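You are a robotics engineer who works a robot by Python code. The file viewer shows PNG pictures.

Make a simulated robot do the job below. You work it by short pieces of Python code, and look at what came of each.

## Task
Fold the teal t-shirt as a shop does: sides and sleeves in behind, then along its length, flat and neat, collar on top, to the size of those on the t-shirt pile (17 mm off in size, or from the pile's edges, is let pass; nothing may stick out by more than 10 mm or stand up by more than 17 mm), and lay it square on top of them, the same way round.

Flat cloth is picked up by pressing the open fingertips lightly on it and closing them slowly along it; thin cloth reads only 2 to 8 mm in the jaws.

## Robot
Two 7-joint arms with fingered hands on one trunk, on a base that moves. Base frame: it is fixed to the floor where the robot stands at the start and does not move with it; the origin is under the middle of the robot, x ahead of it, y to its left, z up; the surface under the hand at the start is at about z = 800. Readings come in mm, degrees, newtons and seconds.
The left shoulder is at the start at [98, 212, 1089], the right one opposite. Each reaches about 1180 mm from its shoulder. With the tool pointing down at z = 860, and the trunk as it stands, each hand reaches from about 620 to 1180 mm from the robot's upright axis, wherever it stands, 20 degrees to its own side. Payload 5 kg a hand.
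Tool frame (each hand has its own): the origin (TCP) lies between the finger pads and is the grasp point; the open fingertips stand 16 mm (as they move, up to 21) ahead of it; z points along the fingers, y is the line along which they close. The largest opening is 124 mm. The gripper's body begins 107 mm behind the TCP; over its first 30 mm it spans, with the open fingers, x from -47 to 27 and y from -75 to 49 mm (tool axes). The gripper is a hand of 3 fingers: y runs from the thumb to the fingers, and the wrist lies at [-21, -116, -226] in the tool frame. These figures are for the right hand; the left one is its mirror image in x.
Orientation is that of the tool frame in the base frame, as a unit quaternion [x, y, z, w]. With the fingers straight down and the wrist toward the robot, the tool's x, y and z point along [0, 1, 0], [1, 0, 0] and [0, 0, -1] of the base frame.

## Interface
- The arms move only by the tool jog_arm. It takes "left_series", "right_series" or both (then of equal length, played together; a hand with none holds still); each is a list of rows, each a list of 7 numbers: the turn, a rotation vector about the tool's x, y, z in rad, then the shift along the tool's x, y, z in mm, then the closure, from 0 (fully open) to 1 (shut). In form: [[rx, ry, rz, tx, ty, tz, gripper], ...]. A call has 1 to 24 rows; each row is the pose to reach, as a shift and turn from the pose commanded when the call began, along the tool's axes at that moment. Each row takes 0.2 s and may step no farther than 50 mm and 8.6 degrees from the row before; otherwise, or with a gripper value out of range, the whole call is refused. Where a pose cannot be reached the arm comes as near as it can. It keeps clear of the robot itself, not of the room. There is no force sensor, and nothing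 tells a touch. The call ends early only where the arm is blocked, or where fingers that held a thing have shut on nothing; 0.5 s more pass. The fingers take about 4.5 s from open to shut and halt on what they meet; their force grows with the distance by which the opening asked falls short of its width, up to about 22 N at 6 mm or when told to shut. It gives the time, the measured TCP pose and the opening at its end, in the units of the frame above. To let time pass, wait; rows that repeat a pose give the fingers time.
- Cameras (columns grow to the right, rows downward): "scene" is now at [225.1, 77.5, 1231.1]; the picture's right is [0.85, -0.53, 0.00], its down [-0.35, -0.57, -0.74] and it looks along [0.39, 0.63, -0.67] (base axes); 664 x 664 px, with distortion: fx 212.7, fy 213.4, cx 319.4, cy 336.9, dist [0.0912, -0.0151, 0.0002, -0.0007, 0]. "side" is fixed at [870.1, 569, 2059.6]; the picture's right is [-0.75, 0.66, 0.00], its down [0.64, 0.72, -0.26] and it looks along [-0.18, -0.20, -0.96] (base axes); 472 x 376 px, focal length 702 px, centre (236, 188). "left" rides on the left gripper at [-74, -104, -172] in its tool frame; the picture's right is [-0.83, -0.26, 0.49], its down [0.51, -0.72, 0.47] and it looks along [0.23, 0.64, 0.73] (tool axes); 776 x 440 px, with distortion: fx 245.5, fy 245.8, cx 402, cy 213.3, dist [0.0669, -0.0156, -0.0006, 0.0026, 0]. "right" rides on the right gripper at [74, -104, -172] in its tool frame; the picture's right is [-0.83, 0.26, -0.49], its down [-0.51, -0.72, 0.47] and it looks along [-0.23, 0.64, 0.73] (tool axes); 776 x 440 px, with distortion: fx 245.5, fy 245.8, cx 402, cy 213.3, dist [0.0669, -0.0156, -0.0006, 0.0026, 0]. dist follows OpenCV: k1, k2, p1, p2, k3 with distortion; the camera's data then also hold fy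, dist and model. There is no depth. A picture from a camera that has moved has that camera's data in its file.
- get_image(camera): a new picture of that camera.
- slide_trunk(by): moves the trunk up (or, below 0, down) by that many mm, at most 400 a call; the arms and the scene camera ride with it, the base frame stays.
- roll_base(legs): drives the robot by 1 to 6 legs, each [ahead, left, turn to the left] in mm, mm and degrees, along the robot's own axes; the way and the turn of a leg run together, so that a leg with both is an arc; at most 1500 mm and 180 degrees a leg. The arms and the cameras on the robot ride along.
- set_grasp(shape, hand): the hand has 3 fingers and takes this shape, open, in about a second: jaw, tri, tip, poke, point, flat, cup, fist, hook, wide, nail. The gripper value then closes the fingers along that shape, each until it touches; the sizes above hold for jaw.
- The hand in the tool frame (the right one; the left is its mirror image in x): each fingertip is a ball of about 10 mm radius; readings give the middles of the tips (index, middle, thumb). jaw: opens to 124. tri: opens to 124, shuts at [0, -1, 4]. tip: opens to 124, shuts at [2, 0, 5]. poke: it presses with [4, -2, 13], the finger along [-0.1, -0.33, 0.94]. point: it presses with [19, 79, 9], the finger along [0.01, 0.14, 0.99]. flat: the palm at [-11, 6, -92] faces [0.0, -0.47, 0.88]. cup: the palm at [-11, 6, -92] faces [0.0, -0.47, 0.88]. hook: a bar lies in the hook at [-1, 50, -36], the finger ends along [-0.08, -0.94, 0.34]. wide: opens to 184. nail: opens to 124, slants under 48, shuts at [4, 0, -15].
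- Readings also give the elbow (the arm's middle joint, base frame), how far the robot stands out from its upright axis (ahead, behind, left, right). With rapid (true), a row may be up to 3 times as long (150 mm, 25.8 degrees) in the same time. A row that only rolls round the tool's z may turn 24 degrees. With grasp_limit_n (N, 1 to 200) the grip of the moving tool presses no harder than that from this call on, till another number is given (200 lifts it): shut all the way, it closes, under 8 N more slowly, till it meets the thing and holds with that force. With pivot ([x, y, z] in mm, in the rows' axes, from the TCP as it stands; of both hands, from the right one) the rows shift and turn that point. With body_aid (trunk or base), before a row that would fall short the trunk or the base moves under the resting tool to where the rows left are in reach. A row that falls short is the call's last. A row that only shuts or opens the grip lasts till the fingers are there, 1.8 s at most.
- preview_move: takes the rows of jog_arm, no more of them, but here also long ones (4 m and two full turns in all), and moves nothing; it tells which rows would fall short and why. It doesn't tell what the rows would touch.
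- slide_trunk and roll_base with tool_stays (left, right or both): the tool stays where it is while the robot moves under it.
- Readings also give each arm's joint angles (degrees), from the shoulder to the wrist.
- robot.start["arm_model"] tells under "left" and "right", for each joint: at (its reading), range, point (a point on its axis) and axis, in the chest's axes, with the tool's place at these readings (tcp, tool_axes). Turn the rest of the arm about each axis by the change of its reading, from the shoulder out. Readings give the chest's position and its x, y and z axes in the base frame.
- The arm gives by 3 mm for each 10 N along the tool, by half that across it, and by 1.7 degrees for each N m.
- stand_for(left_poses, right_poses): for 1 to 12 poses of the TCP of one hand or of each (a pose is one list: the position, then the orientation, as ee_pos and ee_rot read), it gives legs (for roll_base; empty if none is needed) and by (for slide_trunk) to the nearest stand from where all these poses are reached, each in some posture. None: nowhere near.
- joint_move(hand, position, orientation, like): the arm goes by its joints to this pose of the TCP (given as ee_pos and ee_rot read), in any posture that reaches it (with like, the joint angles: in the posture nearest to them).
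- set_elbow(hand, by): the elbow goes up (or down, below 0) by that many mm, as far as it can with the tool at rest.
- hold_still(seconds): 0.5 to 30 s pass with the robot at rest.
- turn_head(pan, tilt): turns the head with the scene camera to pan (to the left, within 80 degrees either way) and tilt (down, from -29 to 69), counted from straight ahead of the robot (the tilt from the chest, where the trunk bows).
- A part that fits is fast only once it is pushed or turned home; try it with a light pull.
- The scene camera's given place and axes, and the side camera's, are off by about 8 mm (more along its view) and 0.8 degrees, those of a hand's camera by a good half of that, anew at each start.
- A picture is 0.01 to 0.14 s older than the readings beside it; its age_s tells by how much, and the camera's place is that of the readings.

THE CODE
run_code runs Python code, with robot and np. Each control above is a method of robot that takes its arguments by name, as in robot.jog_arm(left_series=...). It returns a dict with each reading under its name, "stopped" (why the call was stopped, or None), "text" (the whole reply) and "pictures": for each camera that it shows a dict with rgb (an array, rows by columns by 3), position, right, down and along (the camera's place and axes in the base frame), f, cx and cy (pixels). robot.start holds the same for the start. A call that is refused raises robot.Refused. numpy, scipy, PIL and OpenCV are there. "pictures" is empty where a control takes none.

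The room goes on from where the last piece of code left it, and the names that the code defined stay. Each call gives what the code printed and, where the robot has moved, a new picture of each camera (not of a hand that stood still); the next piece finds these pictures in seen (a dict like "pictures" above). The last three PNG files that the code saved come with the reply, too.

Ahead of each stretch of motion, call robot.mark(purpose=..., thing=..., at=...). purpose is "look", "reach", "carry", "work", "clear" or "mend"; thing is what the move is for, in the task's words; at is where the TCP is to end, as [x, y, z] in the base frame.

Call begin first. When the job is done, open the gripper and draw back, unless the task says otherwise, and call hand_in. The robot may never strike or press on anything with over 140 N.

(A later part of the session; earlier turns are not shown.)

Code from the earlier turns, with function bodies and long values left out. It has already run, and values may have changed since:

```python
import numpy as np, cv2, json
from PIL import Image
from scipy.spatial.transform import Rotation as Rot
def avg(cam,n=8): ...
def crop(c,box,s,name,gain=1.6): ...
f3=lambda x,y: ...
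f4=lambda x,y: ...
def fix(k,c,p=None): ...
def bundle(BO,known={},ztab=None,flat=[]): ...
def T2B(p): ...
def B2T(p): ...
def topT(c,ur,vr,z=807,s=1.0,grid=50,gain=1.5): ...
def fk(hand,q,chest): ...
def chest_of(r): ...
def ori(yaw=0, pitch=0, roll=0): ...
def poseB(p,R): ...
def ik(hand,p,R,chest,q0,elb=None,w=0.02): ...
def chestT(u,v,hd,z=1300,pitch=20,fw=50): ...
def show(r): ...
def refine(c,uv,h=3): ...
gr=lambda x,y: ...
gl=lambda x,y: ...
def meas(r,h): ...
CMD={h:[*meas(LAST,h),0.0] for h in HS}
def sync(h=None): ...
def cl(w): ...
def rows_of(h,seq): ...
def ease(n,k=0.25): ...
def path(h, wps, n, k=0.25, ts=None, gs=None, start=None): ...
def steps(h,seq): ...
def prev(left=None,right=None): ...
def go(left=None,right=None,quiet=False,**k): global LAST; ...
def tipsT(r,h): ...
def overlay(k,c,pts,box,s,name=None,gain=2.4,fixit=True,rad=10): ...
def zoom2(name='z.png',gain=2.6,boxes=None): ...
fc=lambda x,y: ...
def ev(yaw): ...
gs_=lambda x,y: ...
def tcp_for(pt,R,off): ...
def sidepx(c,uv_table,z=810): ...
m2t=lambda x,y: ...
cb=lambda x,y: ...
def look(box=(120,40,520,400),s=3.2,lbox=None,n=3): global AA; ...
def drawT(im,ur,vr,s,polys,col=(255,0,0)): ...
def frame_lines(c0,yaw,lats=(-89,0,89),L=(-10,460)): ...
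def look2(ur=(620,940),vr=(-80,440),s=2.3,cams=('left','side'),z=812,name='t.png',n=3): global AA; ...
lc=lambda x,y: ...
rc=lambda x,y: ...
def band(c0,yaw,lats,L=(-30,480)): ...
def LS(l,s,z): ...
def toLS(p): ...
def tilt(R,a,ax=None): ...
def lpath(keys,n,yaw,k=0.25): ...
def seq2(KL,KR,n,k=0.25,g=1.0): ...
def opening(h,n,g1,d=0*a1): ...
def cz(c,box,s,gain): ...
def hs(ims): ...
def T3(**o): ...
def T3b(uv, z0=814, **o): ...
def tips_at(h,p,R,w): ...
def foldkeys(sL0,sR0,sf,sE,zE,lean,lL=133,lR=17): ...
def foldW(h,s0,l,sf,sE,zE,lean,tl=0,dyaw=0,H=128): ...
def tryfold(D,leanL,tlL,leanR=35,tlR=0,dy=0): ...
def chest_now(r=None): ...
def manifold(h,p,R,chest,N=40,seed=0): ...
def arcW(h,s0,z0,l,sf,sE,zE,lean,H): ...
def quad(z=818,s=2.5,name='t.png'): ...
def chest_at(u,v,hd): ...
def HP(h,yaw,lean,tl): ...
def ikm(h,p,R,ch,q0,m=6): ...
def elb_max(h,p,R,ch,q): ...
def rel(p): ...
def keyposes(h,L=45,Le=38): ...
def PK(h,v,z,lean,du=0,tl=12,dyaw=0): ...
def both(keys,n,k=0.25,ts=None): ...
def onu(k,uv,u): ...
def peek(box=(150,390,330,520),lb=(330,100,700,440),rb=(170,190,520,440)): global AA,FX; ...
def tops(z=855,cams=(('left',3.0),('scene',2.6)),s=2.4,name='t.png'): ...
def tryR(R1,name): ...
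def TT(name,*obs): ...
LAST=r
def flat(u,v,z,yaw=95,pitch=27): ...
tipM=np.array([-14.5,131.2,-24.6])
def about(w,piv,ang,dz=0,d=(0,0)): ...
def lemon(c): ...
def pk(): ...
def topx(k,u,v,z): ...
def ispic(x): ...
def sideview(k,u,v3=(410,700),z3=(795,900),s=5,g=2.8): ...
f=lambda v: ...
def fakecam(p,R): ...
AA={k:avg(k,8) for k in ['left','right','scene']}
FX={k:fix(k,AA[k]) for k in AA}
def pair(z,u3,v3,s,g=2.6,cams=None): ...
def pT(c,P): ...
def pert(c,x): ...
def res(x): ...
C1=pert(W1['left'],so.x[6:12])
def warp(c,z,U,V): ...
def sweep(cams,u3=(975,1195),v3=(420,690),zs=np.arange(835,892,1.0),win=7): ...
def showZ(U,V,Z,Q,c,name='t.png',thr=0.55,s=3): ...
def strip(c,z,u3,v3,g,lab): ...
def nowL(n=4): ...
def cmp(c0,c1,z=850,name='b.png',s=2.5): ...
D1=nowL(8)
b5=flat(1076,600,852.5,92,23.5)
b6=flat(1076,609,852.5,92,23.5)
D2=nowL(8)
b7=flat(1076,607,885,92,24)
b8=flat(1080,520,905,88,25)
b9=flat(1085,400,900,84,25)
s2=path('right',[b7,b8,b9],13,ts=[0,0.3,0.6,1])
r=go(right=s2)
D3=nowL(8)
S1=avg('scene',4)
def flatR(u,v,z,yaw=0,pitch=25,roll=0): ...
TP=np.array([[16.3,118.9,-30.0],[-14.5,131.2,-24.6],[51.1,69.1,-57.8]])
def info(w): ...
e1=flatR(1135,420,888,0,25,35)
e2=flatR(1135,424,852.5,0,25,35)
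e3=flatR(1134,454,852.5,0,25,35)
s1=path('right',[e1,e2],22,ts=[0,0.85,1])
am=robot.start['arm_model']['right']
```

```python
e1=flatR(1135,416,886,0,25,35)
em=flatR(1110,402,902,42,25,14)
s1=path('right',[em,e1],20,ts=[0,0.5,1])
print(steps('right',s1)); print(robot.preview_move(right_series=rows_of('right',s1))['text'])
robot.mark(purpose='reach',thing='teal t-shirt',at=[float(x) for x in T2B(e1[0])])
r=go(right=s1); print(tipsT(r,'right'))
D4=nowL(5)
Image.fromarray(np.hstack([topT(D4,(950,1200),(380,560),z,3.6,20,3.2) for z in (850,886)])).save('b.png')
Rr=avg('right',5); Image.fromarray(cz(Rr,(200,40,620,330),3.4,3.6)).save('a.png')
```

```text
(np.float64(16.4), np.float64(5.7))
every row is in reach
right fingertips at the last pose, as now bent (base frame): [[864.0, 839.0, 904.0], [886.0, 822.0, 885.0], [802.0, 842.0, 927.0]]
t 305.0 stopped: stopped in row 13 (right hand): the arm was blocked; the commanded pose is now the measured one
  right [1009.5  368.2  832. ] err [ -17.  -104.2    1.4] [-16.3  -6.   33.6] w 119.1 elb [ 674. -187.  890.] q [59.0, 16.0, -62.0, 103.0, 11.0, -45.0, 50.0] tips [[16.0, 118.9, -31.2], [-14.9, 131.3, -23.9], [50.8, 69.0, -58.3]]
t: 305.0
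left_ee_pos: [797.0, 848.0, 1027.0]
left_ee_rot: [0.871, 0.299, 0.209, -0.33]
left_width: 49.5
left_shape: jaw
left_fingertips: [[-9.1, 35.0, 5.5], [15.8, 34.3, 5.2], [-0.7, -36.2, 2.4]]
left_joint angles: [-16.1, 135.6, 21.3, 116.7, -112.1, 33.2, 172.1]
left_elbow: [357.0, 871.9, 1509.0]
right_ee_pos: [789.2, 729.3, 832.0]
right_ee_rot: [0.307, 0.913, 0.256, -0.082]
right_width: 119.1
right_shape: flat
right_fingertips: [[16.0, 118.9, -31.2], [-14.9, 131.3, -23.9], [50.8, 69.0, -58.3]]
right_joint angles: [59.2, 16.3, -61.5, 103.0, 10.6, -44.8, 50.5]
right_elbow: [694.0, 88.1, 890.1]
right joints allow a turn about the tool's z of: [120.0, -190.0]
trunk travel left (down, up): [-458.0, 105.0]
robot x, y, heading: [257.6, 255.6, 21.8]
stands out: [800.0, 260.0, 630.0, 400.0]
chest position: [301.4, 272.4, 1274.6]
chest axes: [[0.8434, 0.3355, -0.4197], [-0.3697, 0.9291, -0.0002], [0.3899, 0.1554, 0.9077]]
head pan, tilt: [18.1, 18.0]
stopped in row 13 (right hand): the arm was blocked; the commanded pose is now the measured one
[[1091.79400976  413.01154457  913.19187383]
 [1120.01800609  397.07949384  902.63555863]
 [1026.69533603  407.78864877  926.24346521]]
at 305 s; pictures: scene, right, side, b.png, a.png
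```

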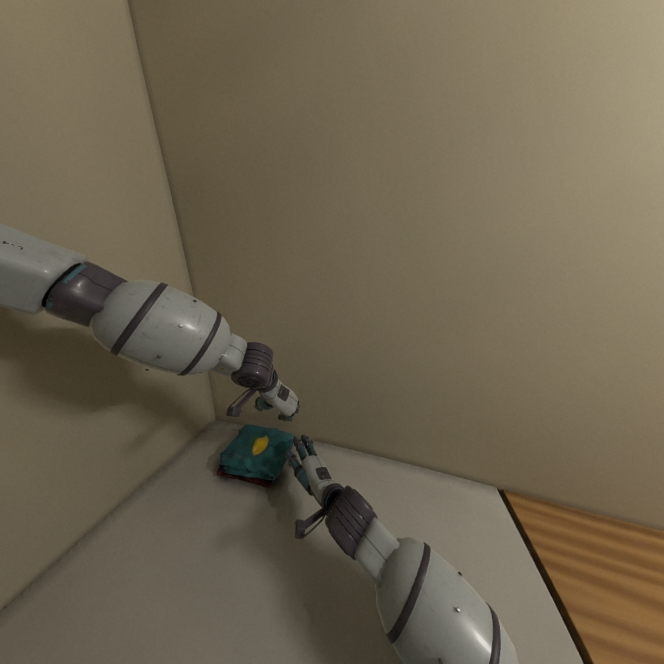

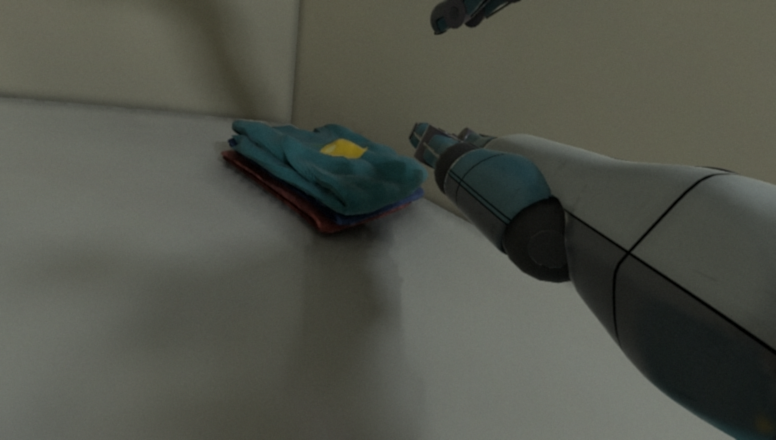

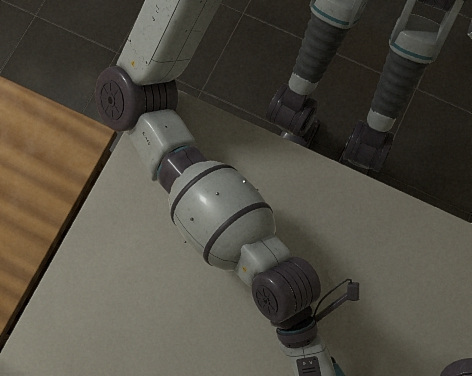

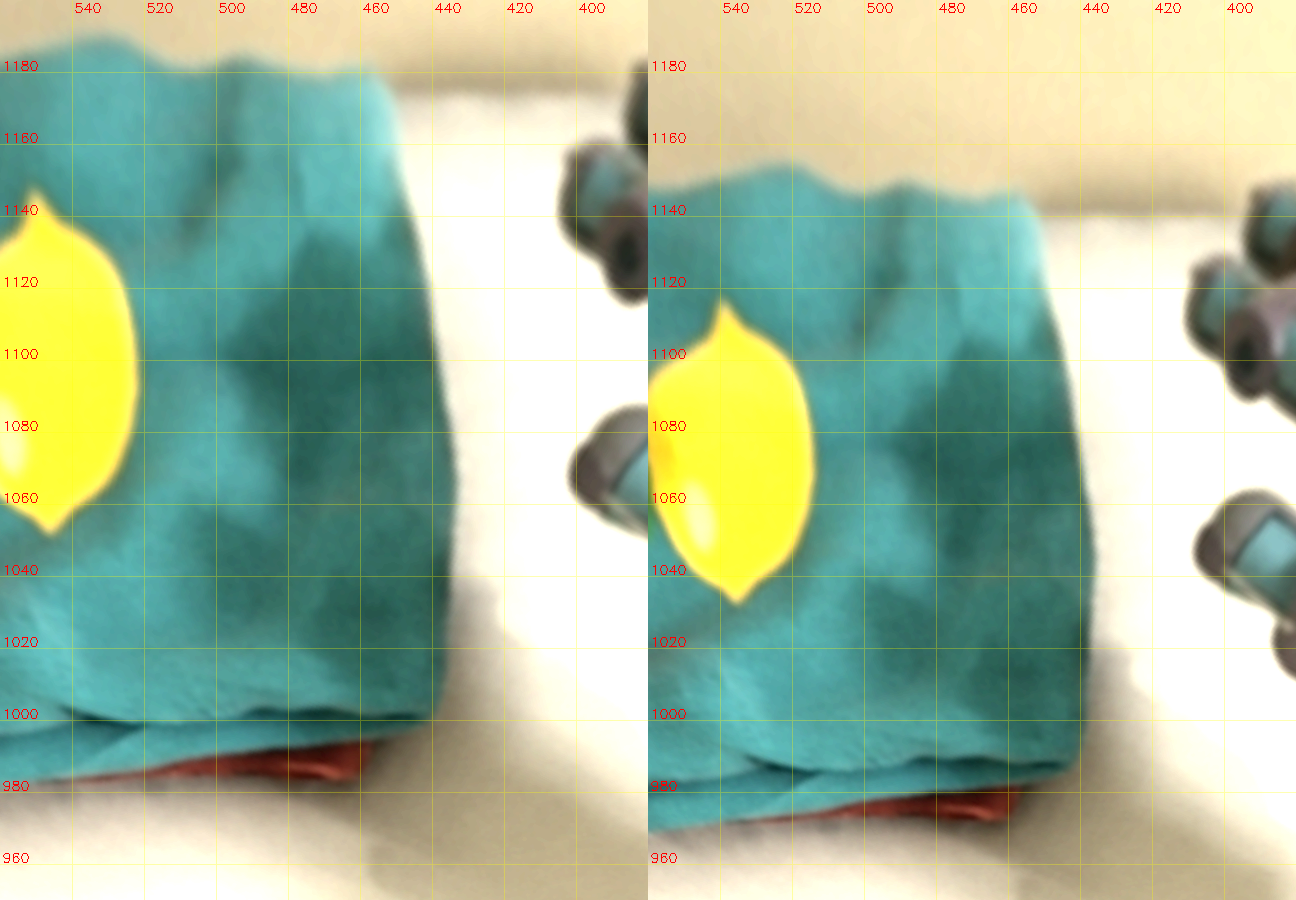

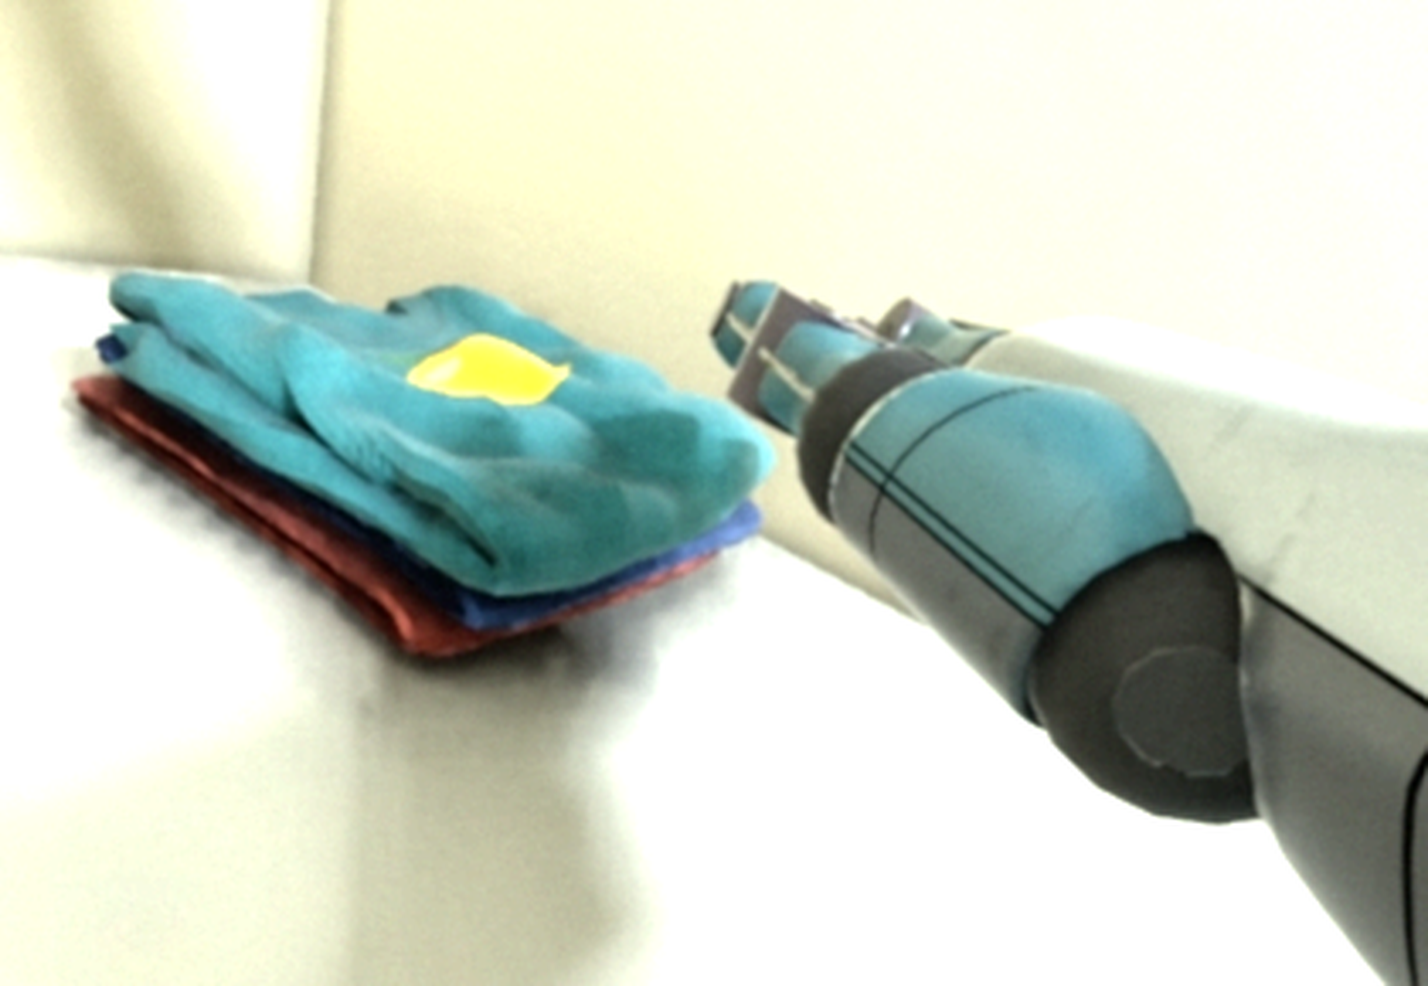

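```python
p,R=meas(r,'right'); CMD['right']=[p,R,0.0]
robot.mark(purpose='mend',thing='teal t-shirt',at=[float(x) for x in T2B(p)])
r=robot.set_elbow(hand='right',by=230)
print(r['stopped'],r['t'],B2T(r['right_elbow']).round(0),r['right_joint angles'],r['chest position'])
p,R=meas(r,'right'); print(p.round(1),(p-CMD['right'][0]).round(1)); LAST=r
print(r['text'][-300:])
```

```text
None 307.4 [ 829. -219. 1110.] [96.1, 20.4, -105.8, 103.1, -3.3, -42.4, 107.0] [301.7, 272.0, 1274.8]
[1009.5  367.5  832.1] [ 0.  -0.8  0.1]
.0, 1109.8]
trunk travel left (down, up): [-458.0, 105.0]
robot x, y, heading: [257.6, 255.5, 21.8]
stands out: [800.0, 260.0, 630.0, 420.0]
chest position: [301.7, 272.0, 1274.8]
chest axes: [[0.8434, 0.3357, -0.4194], [-0.3697, 0.9291, 0.0001], [0.3898, 0.155, 0.9078]]
head pan, tilt: [18.1, 18.0]
at 307 s; pictures: scene, side
```

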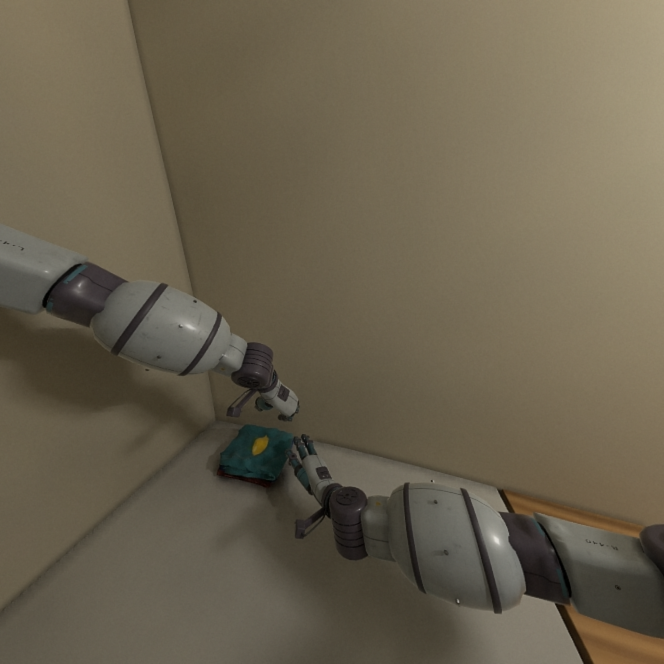

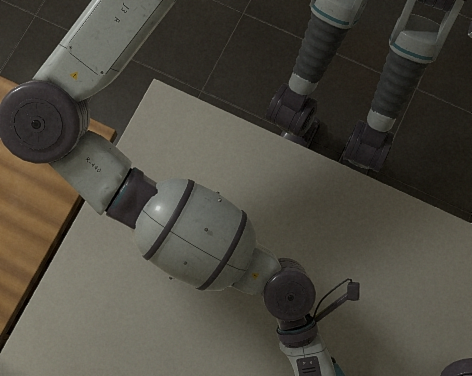

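```python
CMD['right']=[CMD['right'][0],CMD['right'][1],0.0]
e1=flatR(1135,416,888,0,25,35); eh=flatR(1128,405,897,19,25,26)
robot.mark(purpose='reach',thing='teal t-shirt',at=[float(x) for x in T2B(e1[0])])
s1=path('right',[eh],5); print(steps('right',s1), robot.preview_move(right_series=rows_of('right',s1))['text'][:60])
r=go(right=s1)
if not r['stopped'] and B2T(r['right_elbow'])[2]>1040:
    s1=path('right',[e1],6); print(steps('right',s1), robot.preview_move(right_series=rows_of('right',s1))['text'][:60])
    r=go(right=s1)
print(tipsT(r,'right'))
D4=nowL(5)
Image.fromarray(np.hstack([topT(D4,(950,1200),(380,560),z,3.6,20,3.2) for z in (850,888)])).save('b.png')
Rr=avg('right',5); Image.fromarray(cz(Rr,(130,40,550,330),3.4,3.6)).save('a.png')
```

```text
(np.float64(11.2), np.float64(4.1)) every row is in reach
right fingertips at the last pose, as 
t 308.9 stopped: None
  right [1010.6  413.7  833.5] err [ 0.6 -0.5  0. ] [-0.  -0.   0.1] w 119.1 elb [ 819. -166. 1054.] q [89.0, 14.0, -99.0, 101.0, -4.0, -57.0, 114.0] tips [[16.0, 118.9, -31.2], [-14.9, 131.3, -23.9], [50.8, 69.0, -58.3]]
(np.float64(12.2), np.float64(4.2)) every row is in reach
right fingertips at the last pose, as 
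t 310.4 stopped: None
  right [1026.   472.6  832.5] err [-0.4  0.1 -0.1] [0.1 0.4 0. ] w 119.1 elb [795. -74. 998.] q [81.0, 3.0, -94.0, 92.0, -11.0, -72.0, 125.0] tips [[16.0, 118.9, -31.2], [-14.9, 131.3, -23.9], [50.8, 69.0, -58.3]]
[[1121.11332814  440.60865724  905.35081125]
 [1135.32914545  416.11341059  886.38364409]
 [1064.56861445  467.06397016  928.55149598]]
at 310 s; pictures: scene, right, side, b.png, a.png
```

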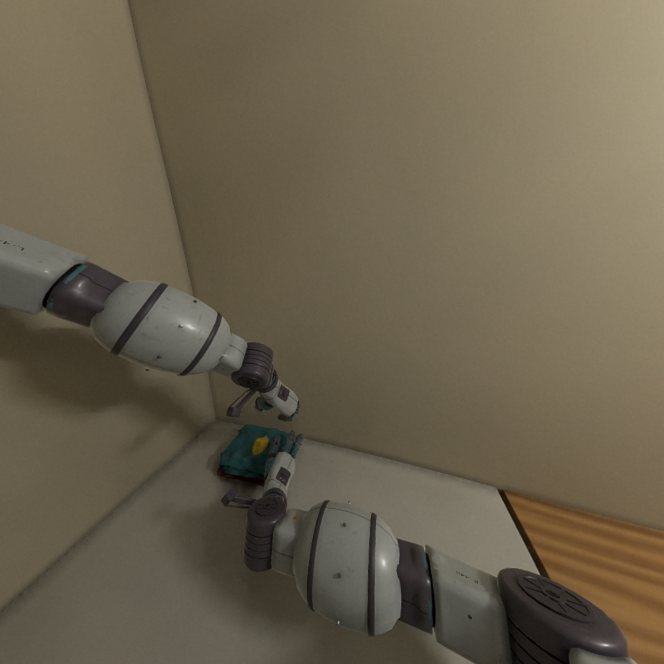

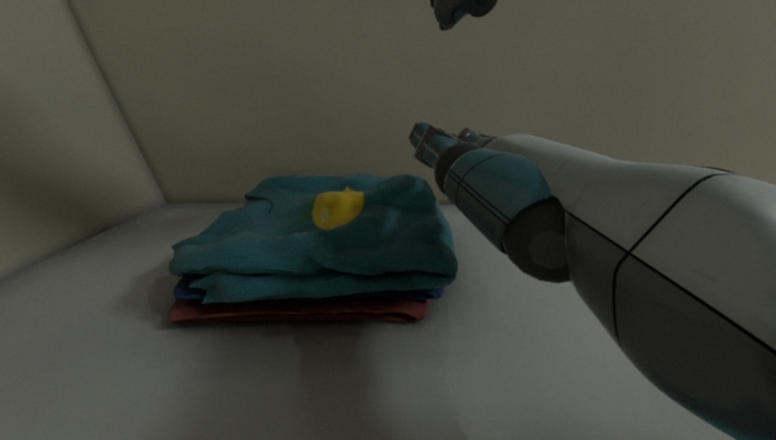

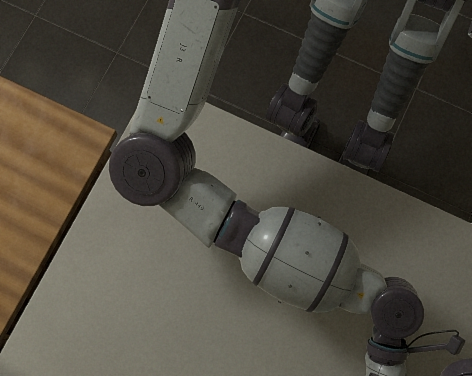

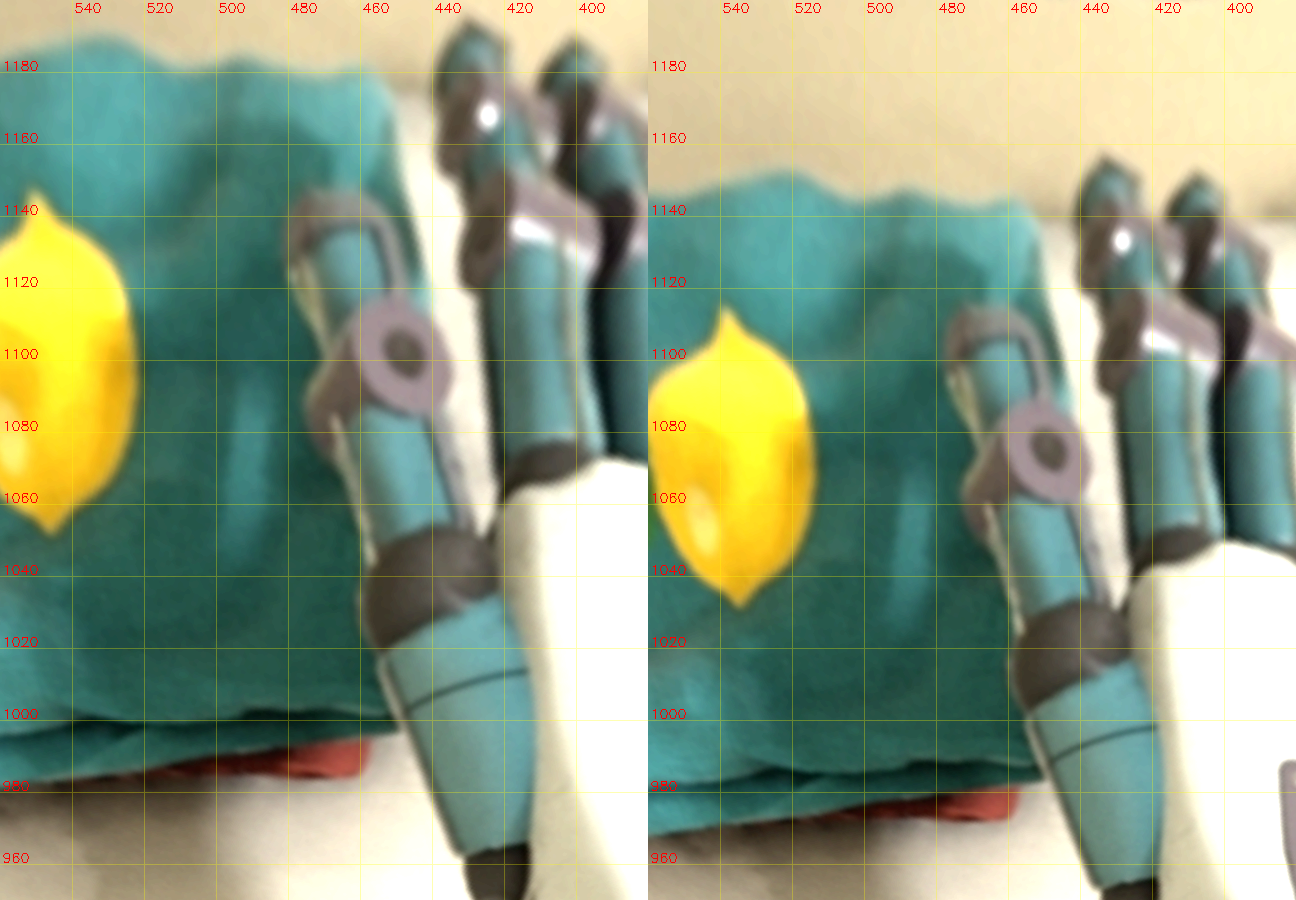

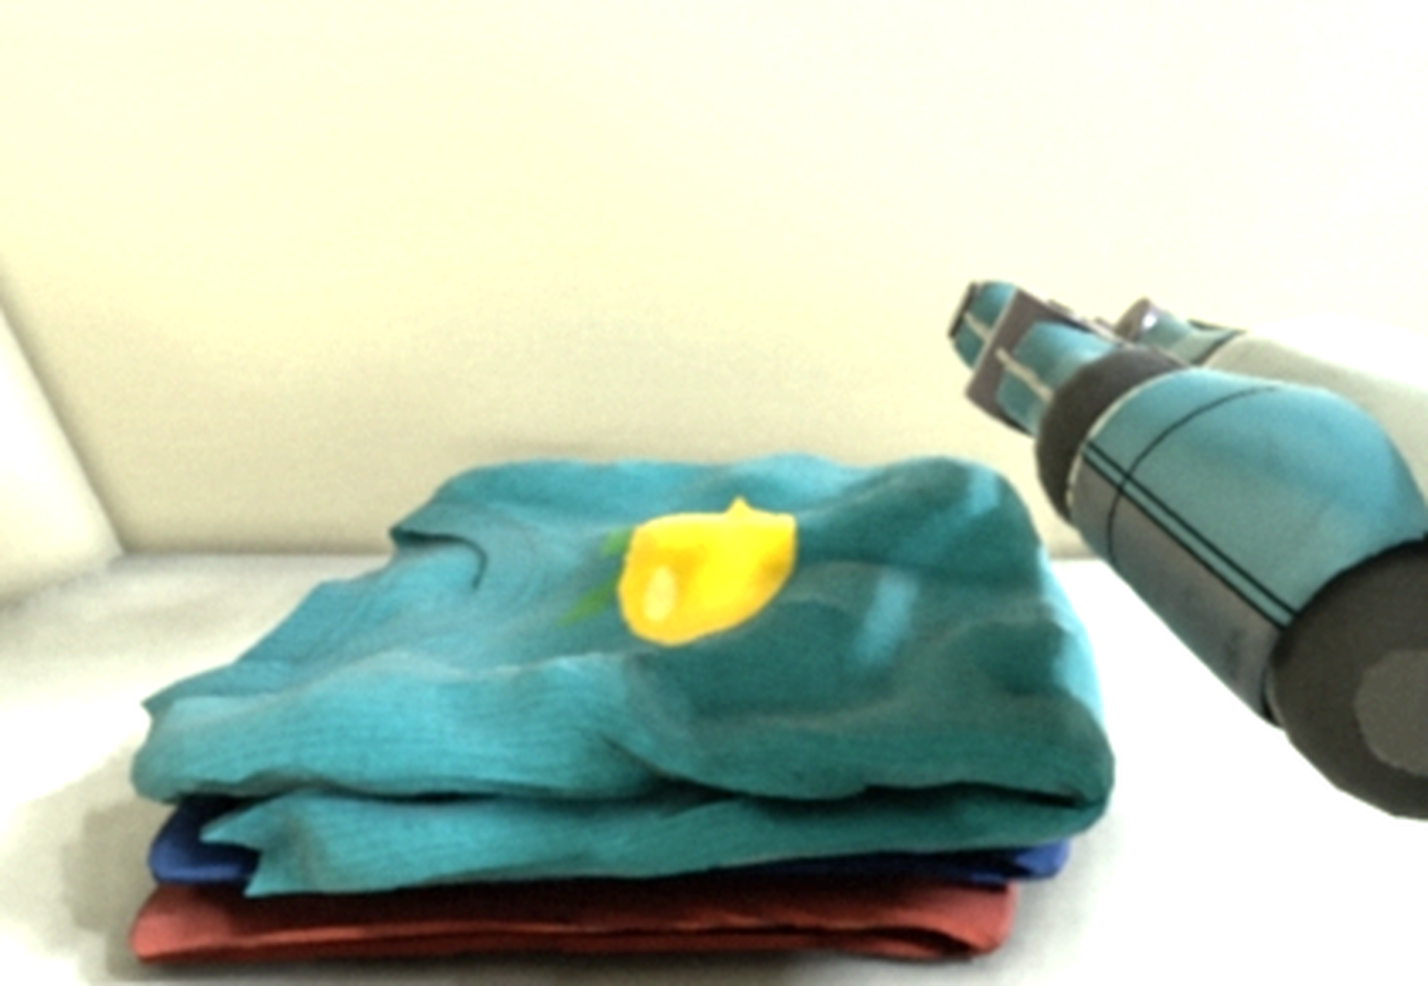

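```python
robot.mark(purpose='reach',thing='teal t-shirt',at=[float(x) for x in T2B(CMD['right'][0])])
r=robot.set_elbow(hand='right',by=130); LAST=r
print(r['stopped'],r['t'],B2T(r['right_elbow']).round(0),r['right_joint angles'])
AA['right']=avg('right',8); FX['right']=fix('right',AA['right']); RS0=FX['right']; print(B2T(RS0['position']).round(0))
f=lambda v:1003-(v-440)*0.065
Image.fromarray(np.vstack([sideview('right',f,g=3.8),np.ascontiguousarray(topT(RS0,(980,1100),(410,700),848,5,10,3.8))])).save('s.png')
```

```text
None 311.7 [ 853.  -41. 1123.] [99.0, -1.4, -113.8, 91.5, 0.7, -74.5, 146.7]
[865. 473. 967.]
at 312 s; pictures: scene, side, s.png
```

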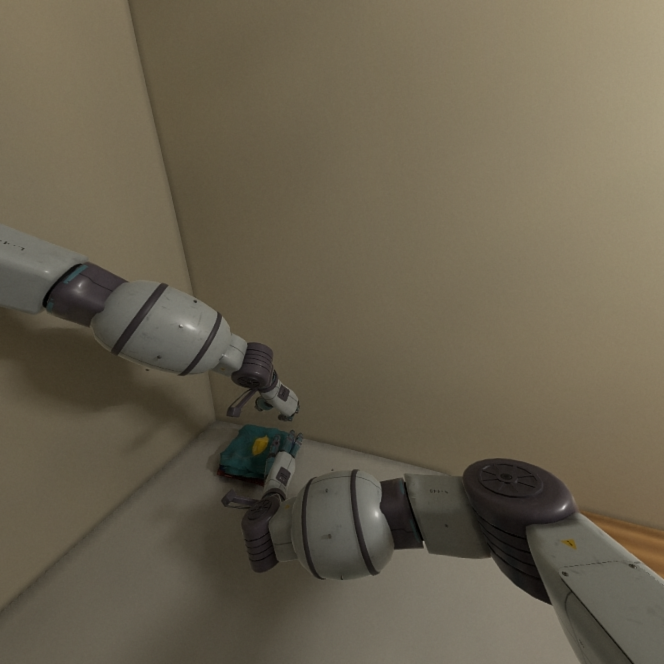

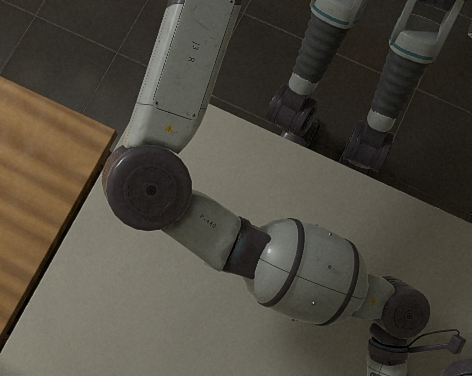

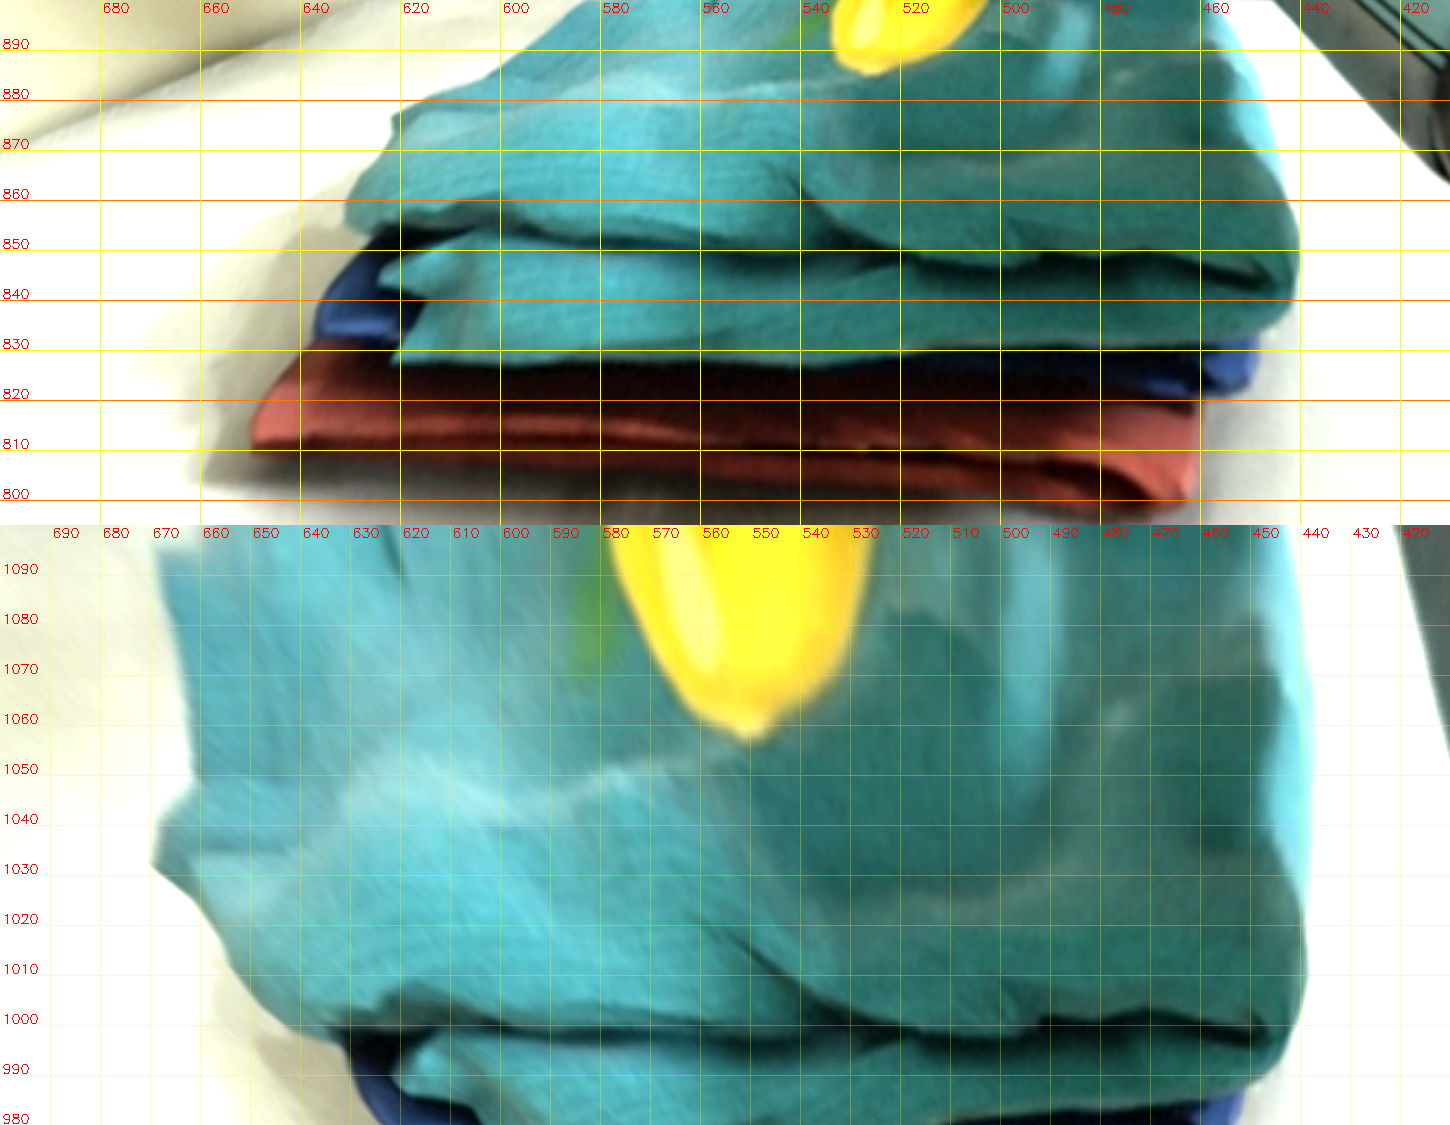

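```python
e2=flatR(1135,421,858,-2,25,35); e3=flatR(1135,432,855.5,-2,25,35); e4=flatR(1134,453,854,-2,25,35)
s1=path('right',[e2,e3,e4],14,ts=[0,0.36,0.56,1]); print(steps('right',s1), robot.preview_move(right_series=rows_of('right',s1))['text'][:60])
robot.mark(purpose='work',thing='teal t-shirt',at=[float(x) for x in T2B(e4[0])])
r=go(right=s1); print(tipsT(r,'right'))
def look(name='s.png'):
    AA['right']=avg('right',6); FX['right']=fix('right',AA['right'])
    Image.fromarray(np.vstack([sideview('right',f,g=3.8),cv2.resize(cz(AA['right'],(60,120,560,330),2.9,3.8),(1450,609))])).save(name)
look(); D5=nowL(6); cmp(D3,D5,850)
```

```text
(np.float64(8.1), np.float64(0.5)) every row is in reach
right fingertips at the last pose, as 
t 315.1 stopped: None
  right [1027.9  512.6  799.3] err [ 0.4 -0.6  0.7] [ 0.1 -0.1  0.1] w 119.1 elb [780. -23. 981.] q [78.0, -3.0, -94.0, 83.0, -14.0, -72.0, 128.0] tips [[16.0, 118.9, -31.2], [-14.9, 131.3, -23.9], [50.8, 69.0, -58.3]]
[[1121.26339973  477.37391931  872.9000904 ]
 [1134.80124021  452.43551719  854.0145675 ]
 [1065.45300691  505.70123942  895.664602  ]]
at 318 s; pictures: scene, right, side, s.png, b.png
```

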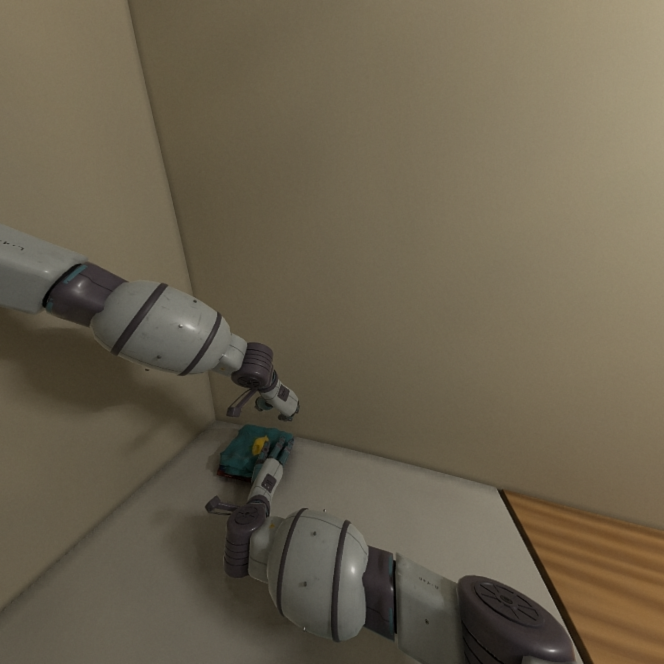

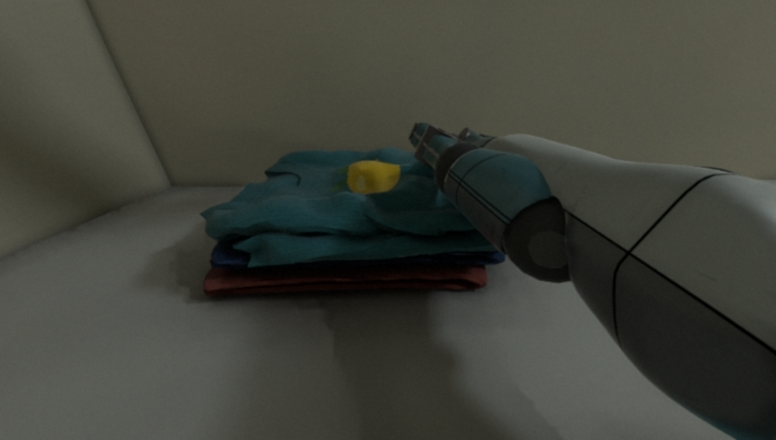

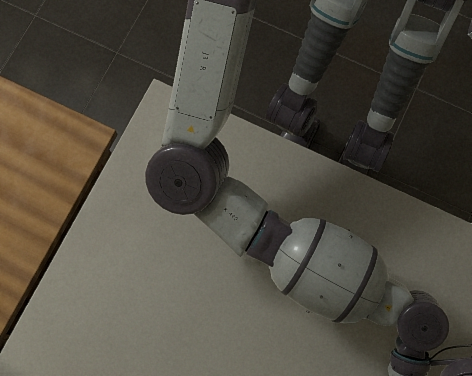

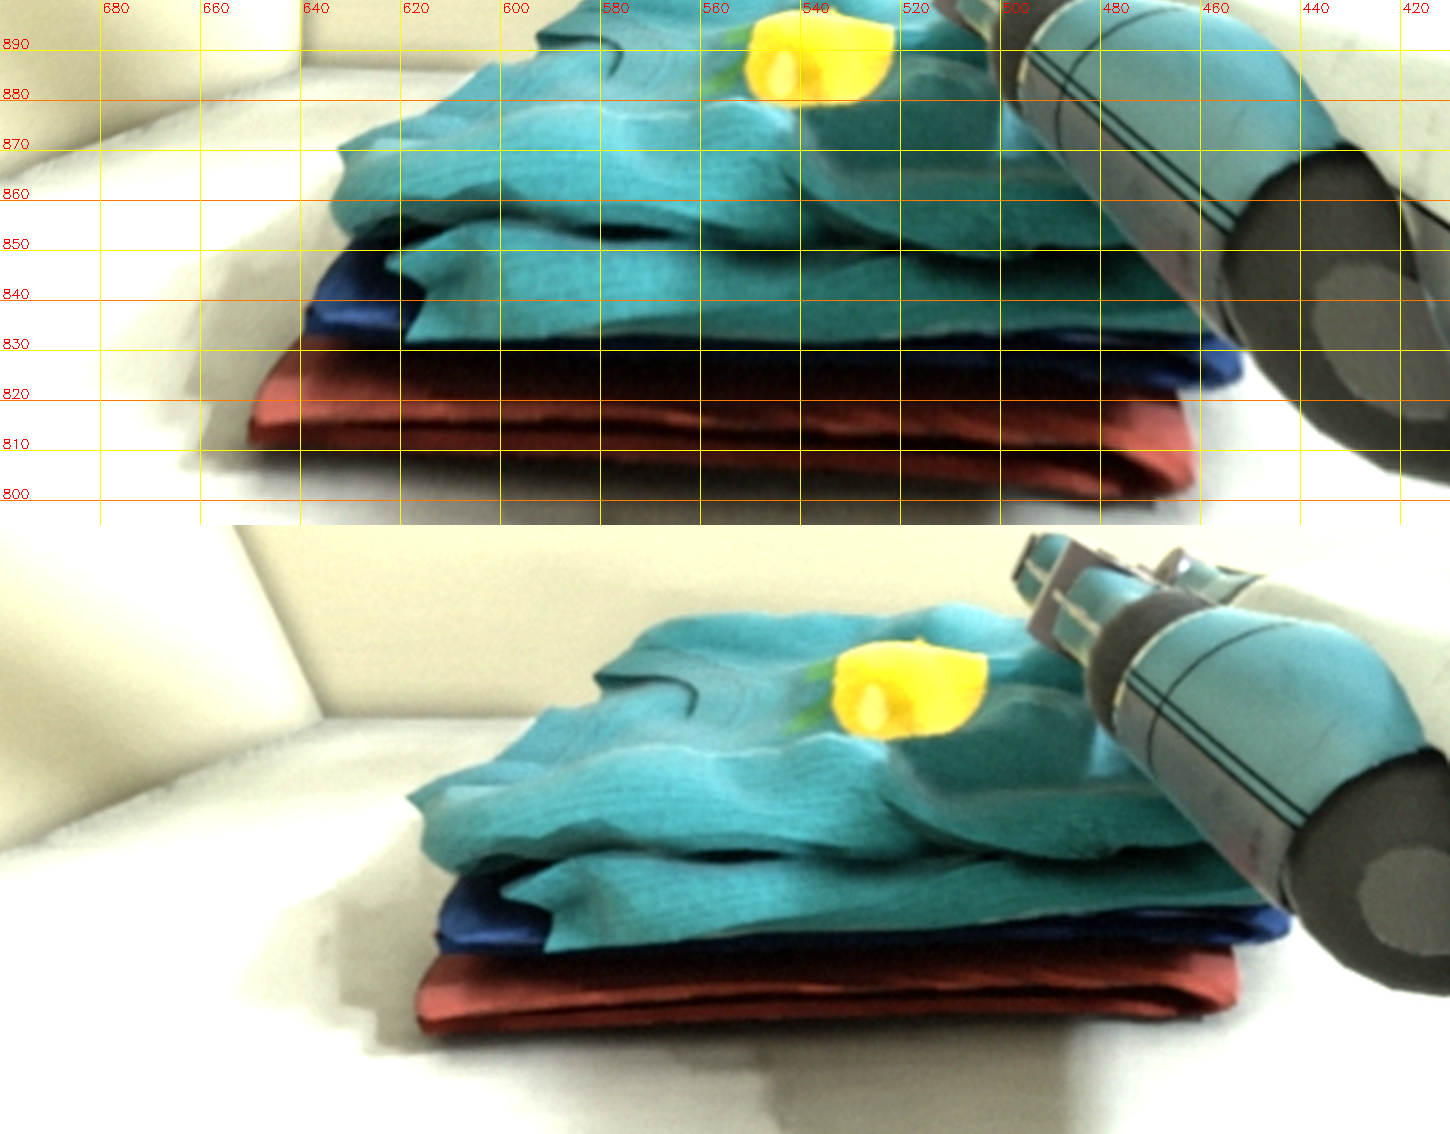

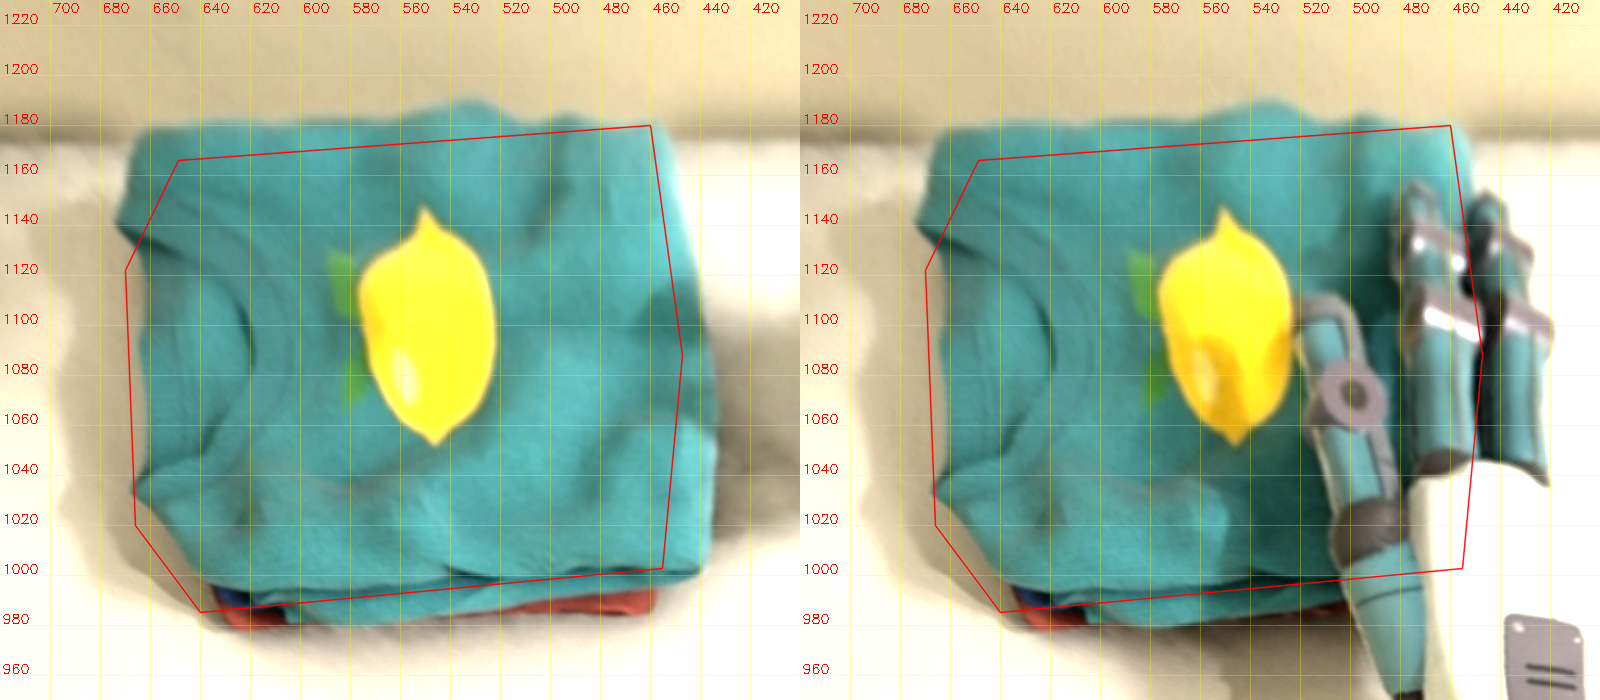

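```python
S2=avg('scene',10); Image.fromarray(hs([cz(S1,(245,420,315,500),11,2.8),cz(S2,(245,420,315,500),11,2.8)])).save('c.png')
Image.fromarray(cz(AA['right'],(380,120,560,310),5.5,4.5)).save('a.png')
```

```text
at 318 s; pictures: c.png, a.png
```

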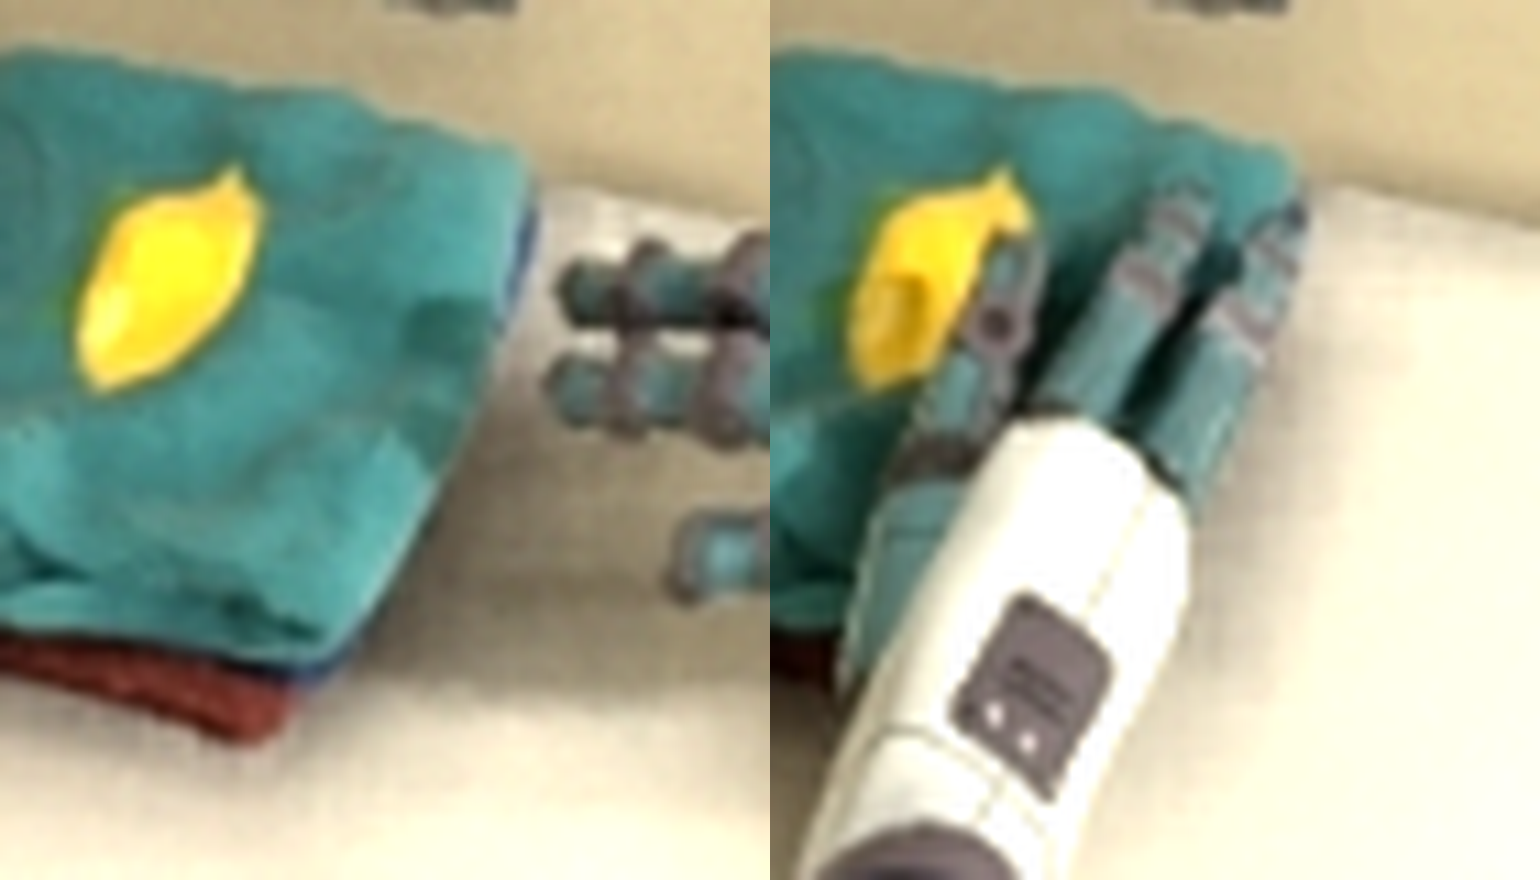

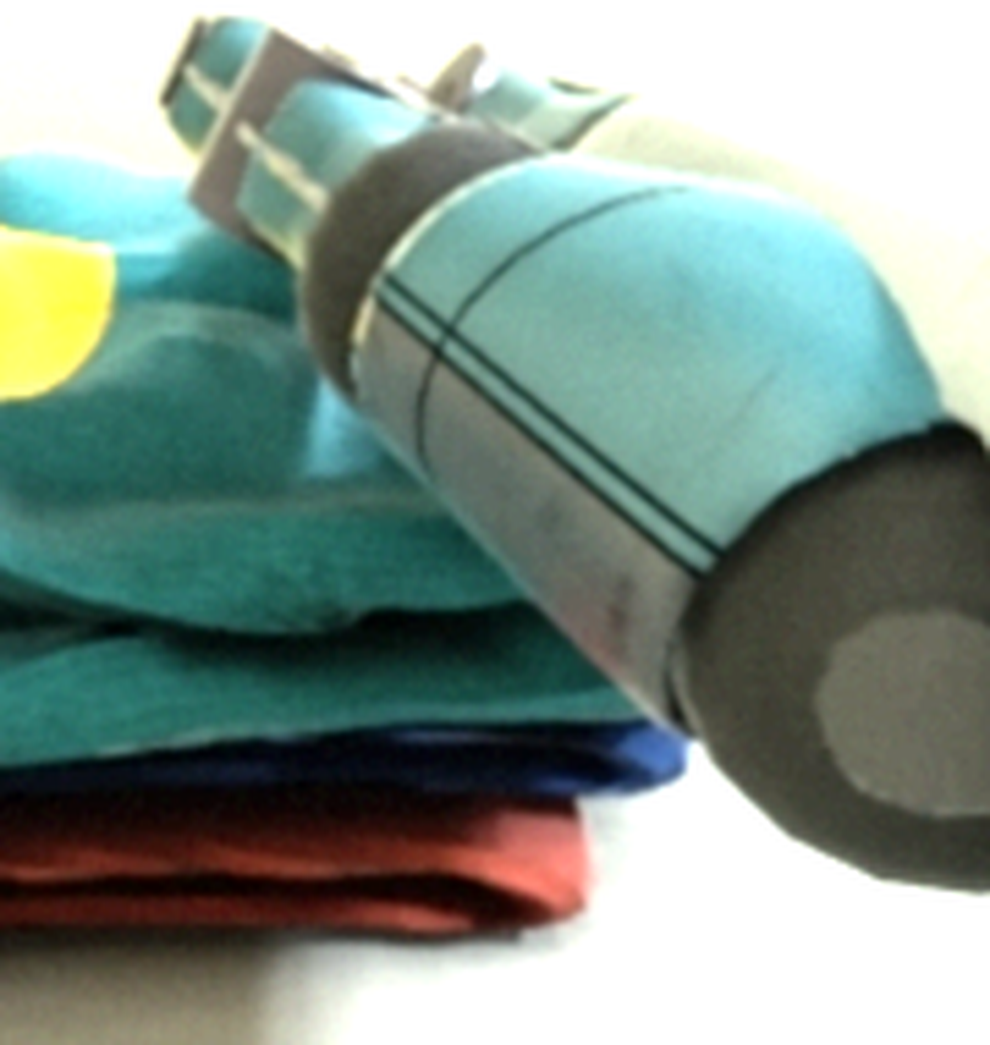

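```python
e5=flatR(1133,467,853.5,-2,25,35)
s1=path('right',[e5],5); print(steps('right',s1), robot.preview_move(right_series=rows_of('right',s1))['text'][:60])
robot.mark(purpose='work',thing='teal t-shirt',at=[float(x) for x in T2B(e5[0])])
r=go(right=s1); print(tipsT(r,'right'))
look(); D6=nowL(6); cmp(D5,D6,850)
S3=avg('scene',8); Image.fromarray(hs([cz(S2,(245,420,315,500),11,2.8),cz(S3,(245,420,315,500),11,2.8)])).save('c.png')
```

```text
(np.float64(3.4), np.float64(0.0)) every row is in reach
right fingertips at the last pose, as 
t 319.8 stopped: None
  right [1026.8  527.3  798.7] err [0.3 0.1 0.6] [ 0.1 -0.2  0.2] w 119.1 elb [765.  -9. 964.] q [75.0, -5.0, -91.0, 81.0, -17.0, -71.0, 125.0] tips [[16.0, 118.9, -31.2], [-14.9, 131.3, -23.9], [50.8, 69.0, -58.3]]
[[1120.13602083  492.18309265  872.36838781]
 [1133.72383079  467.26390476  853.49339124]
 [1064.26797586  520.42964264  895.09181105]]
at 320 s; pictures: scene, right, side, s.png, b.png, c.png
```

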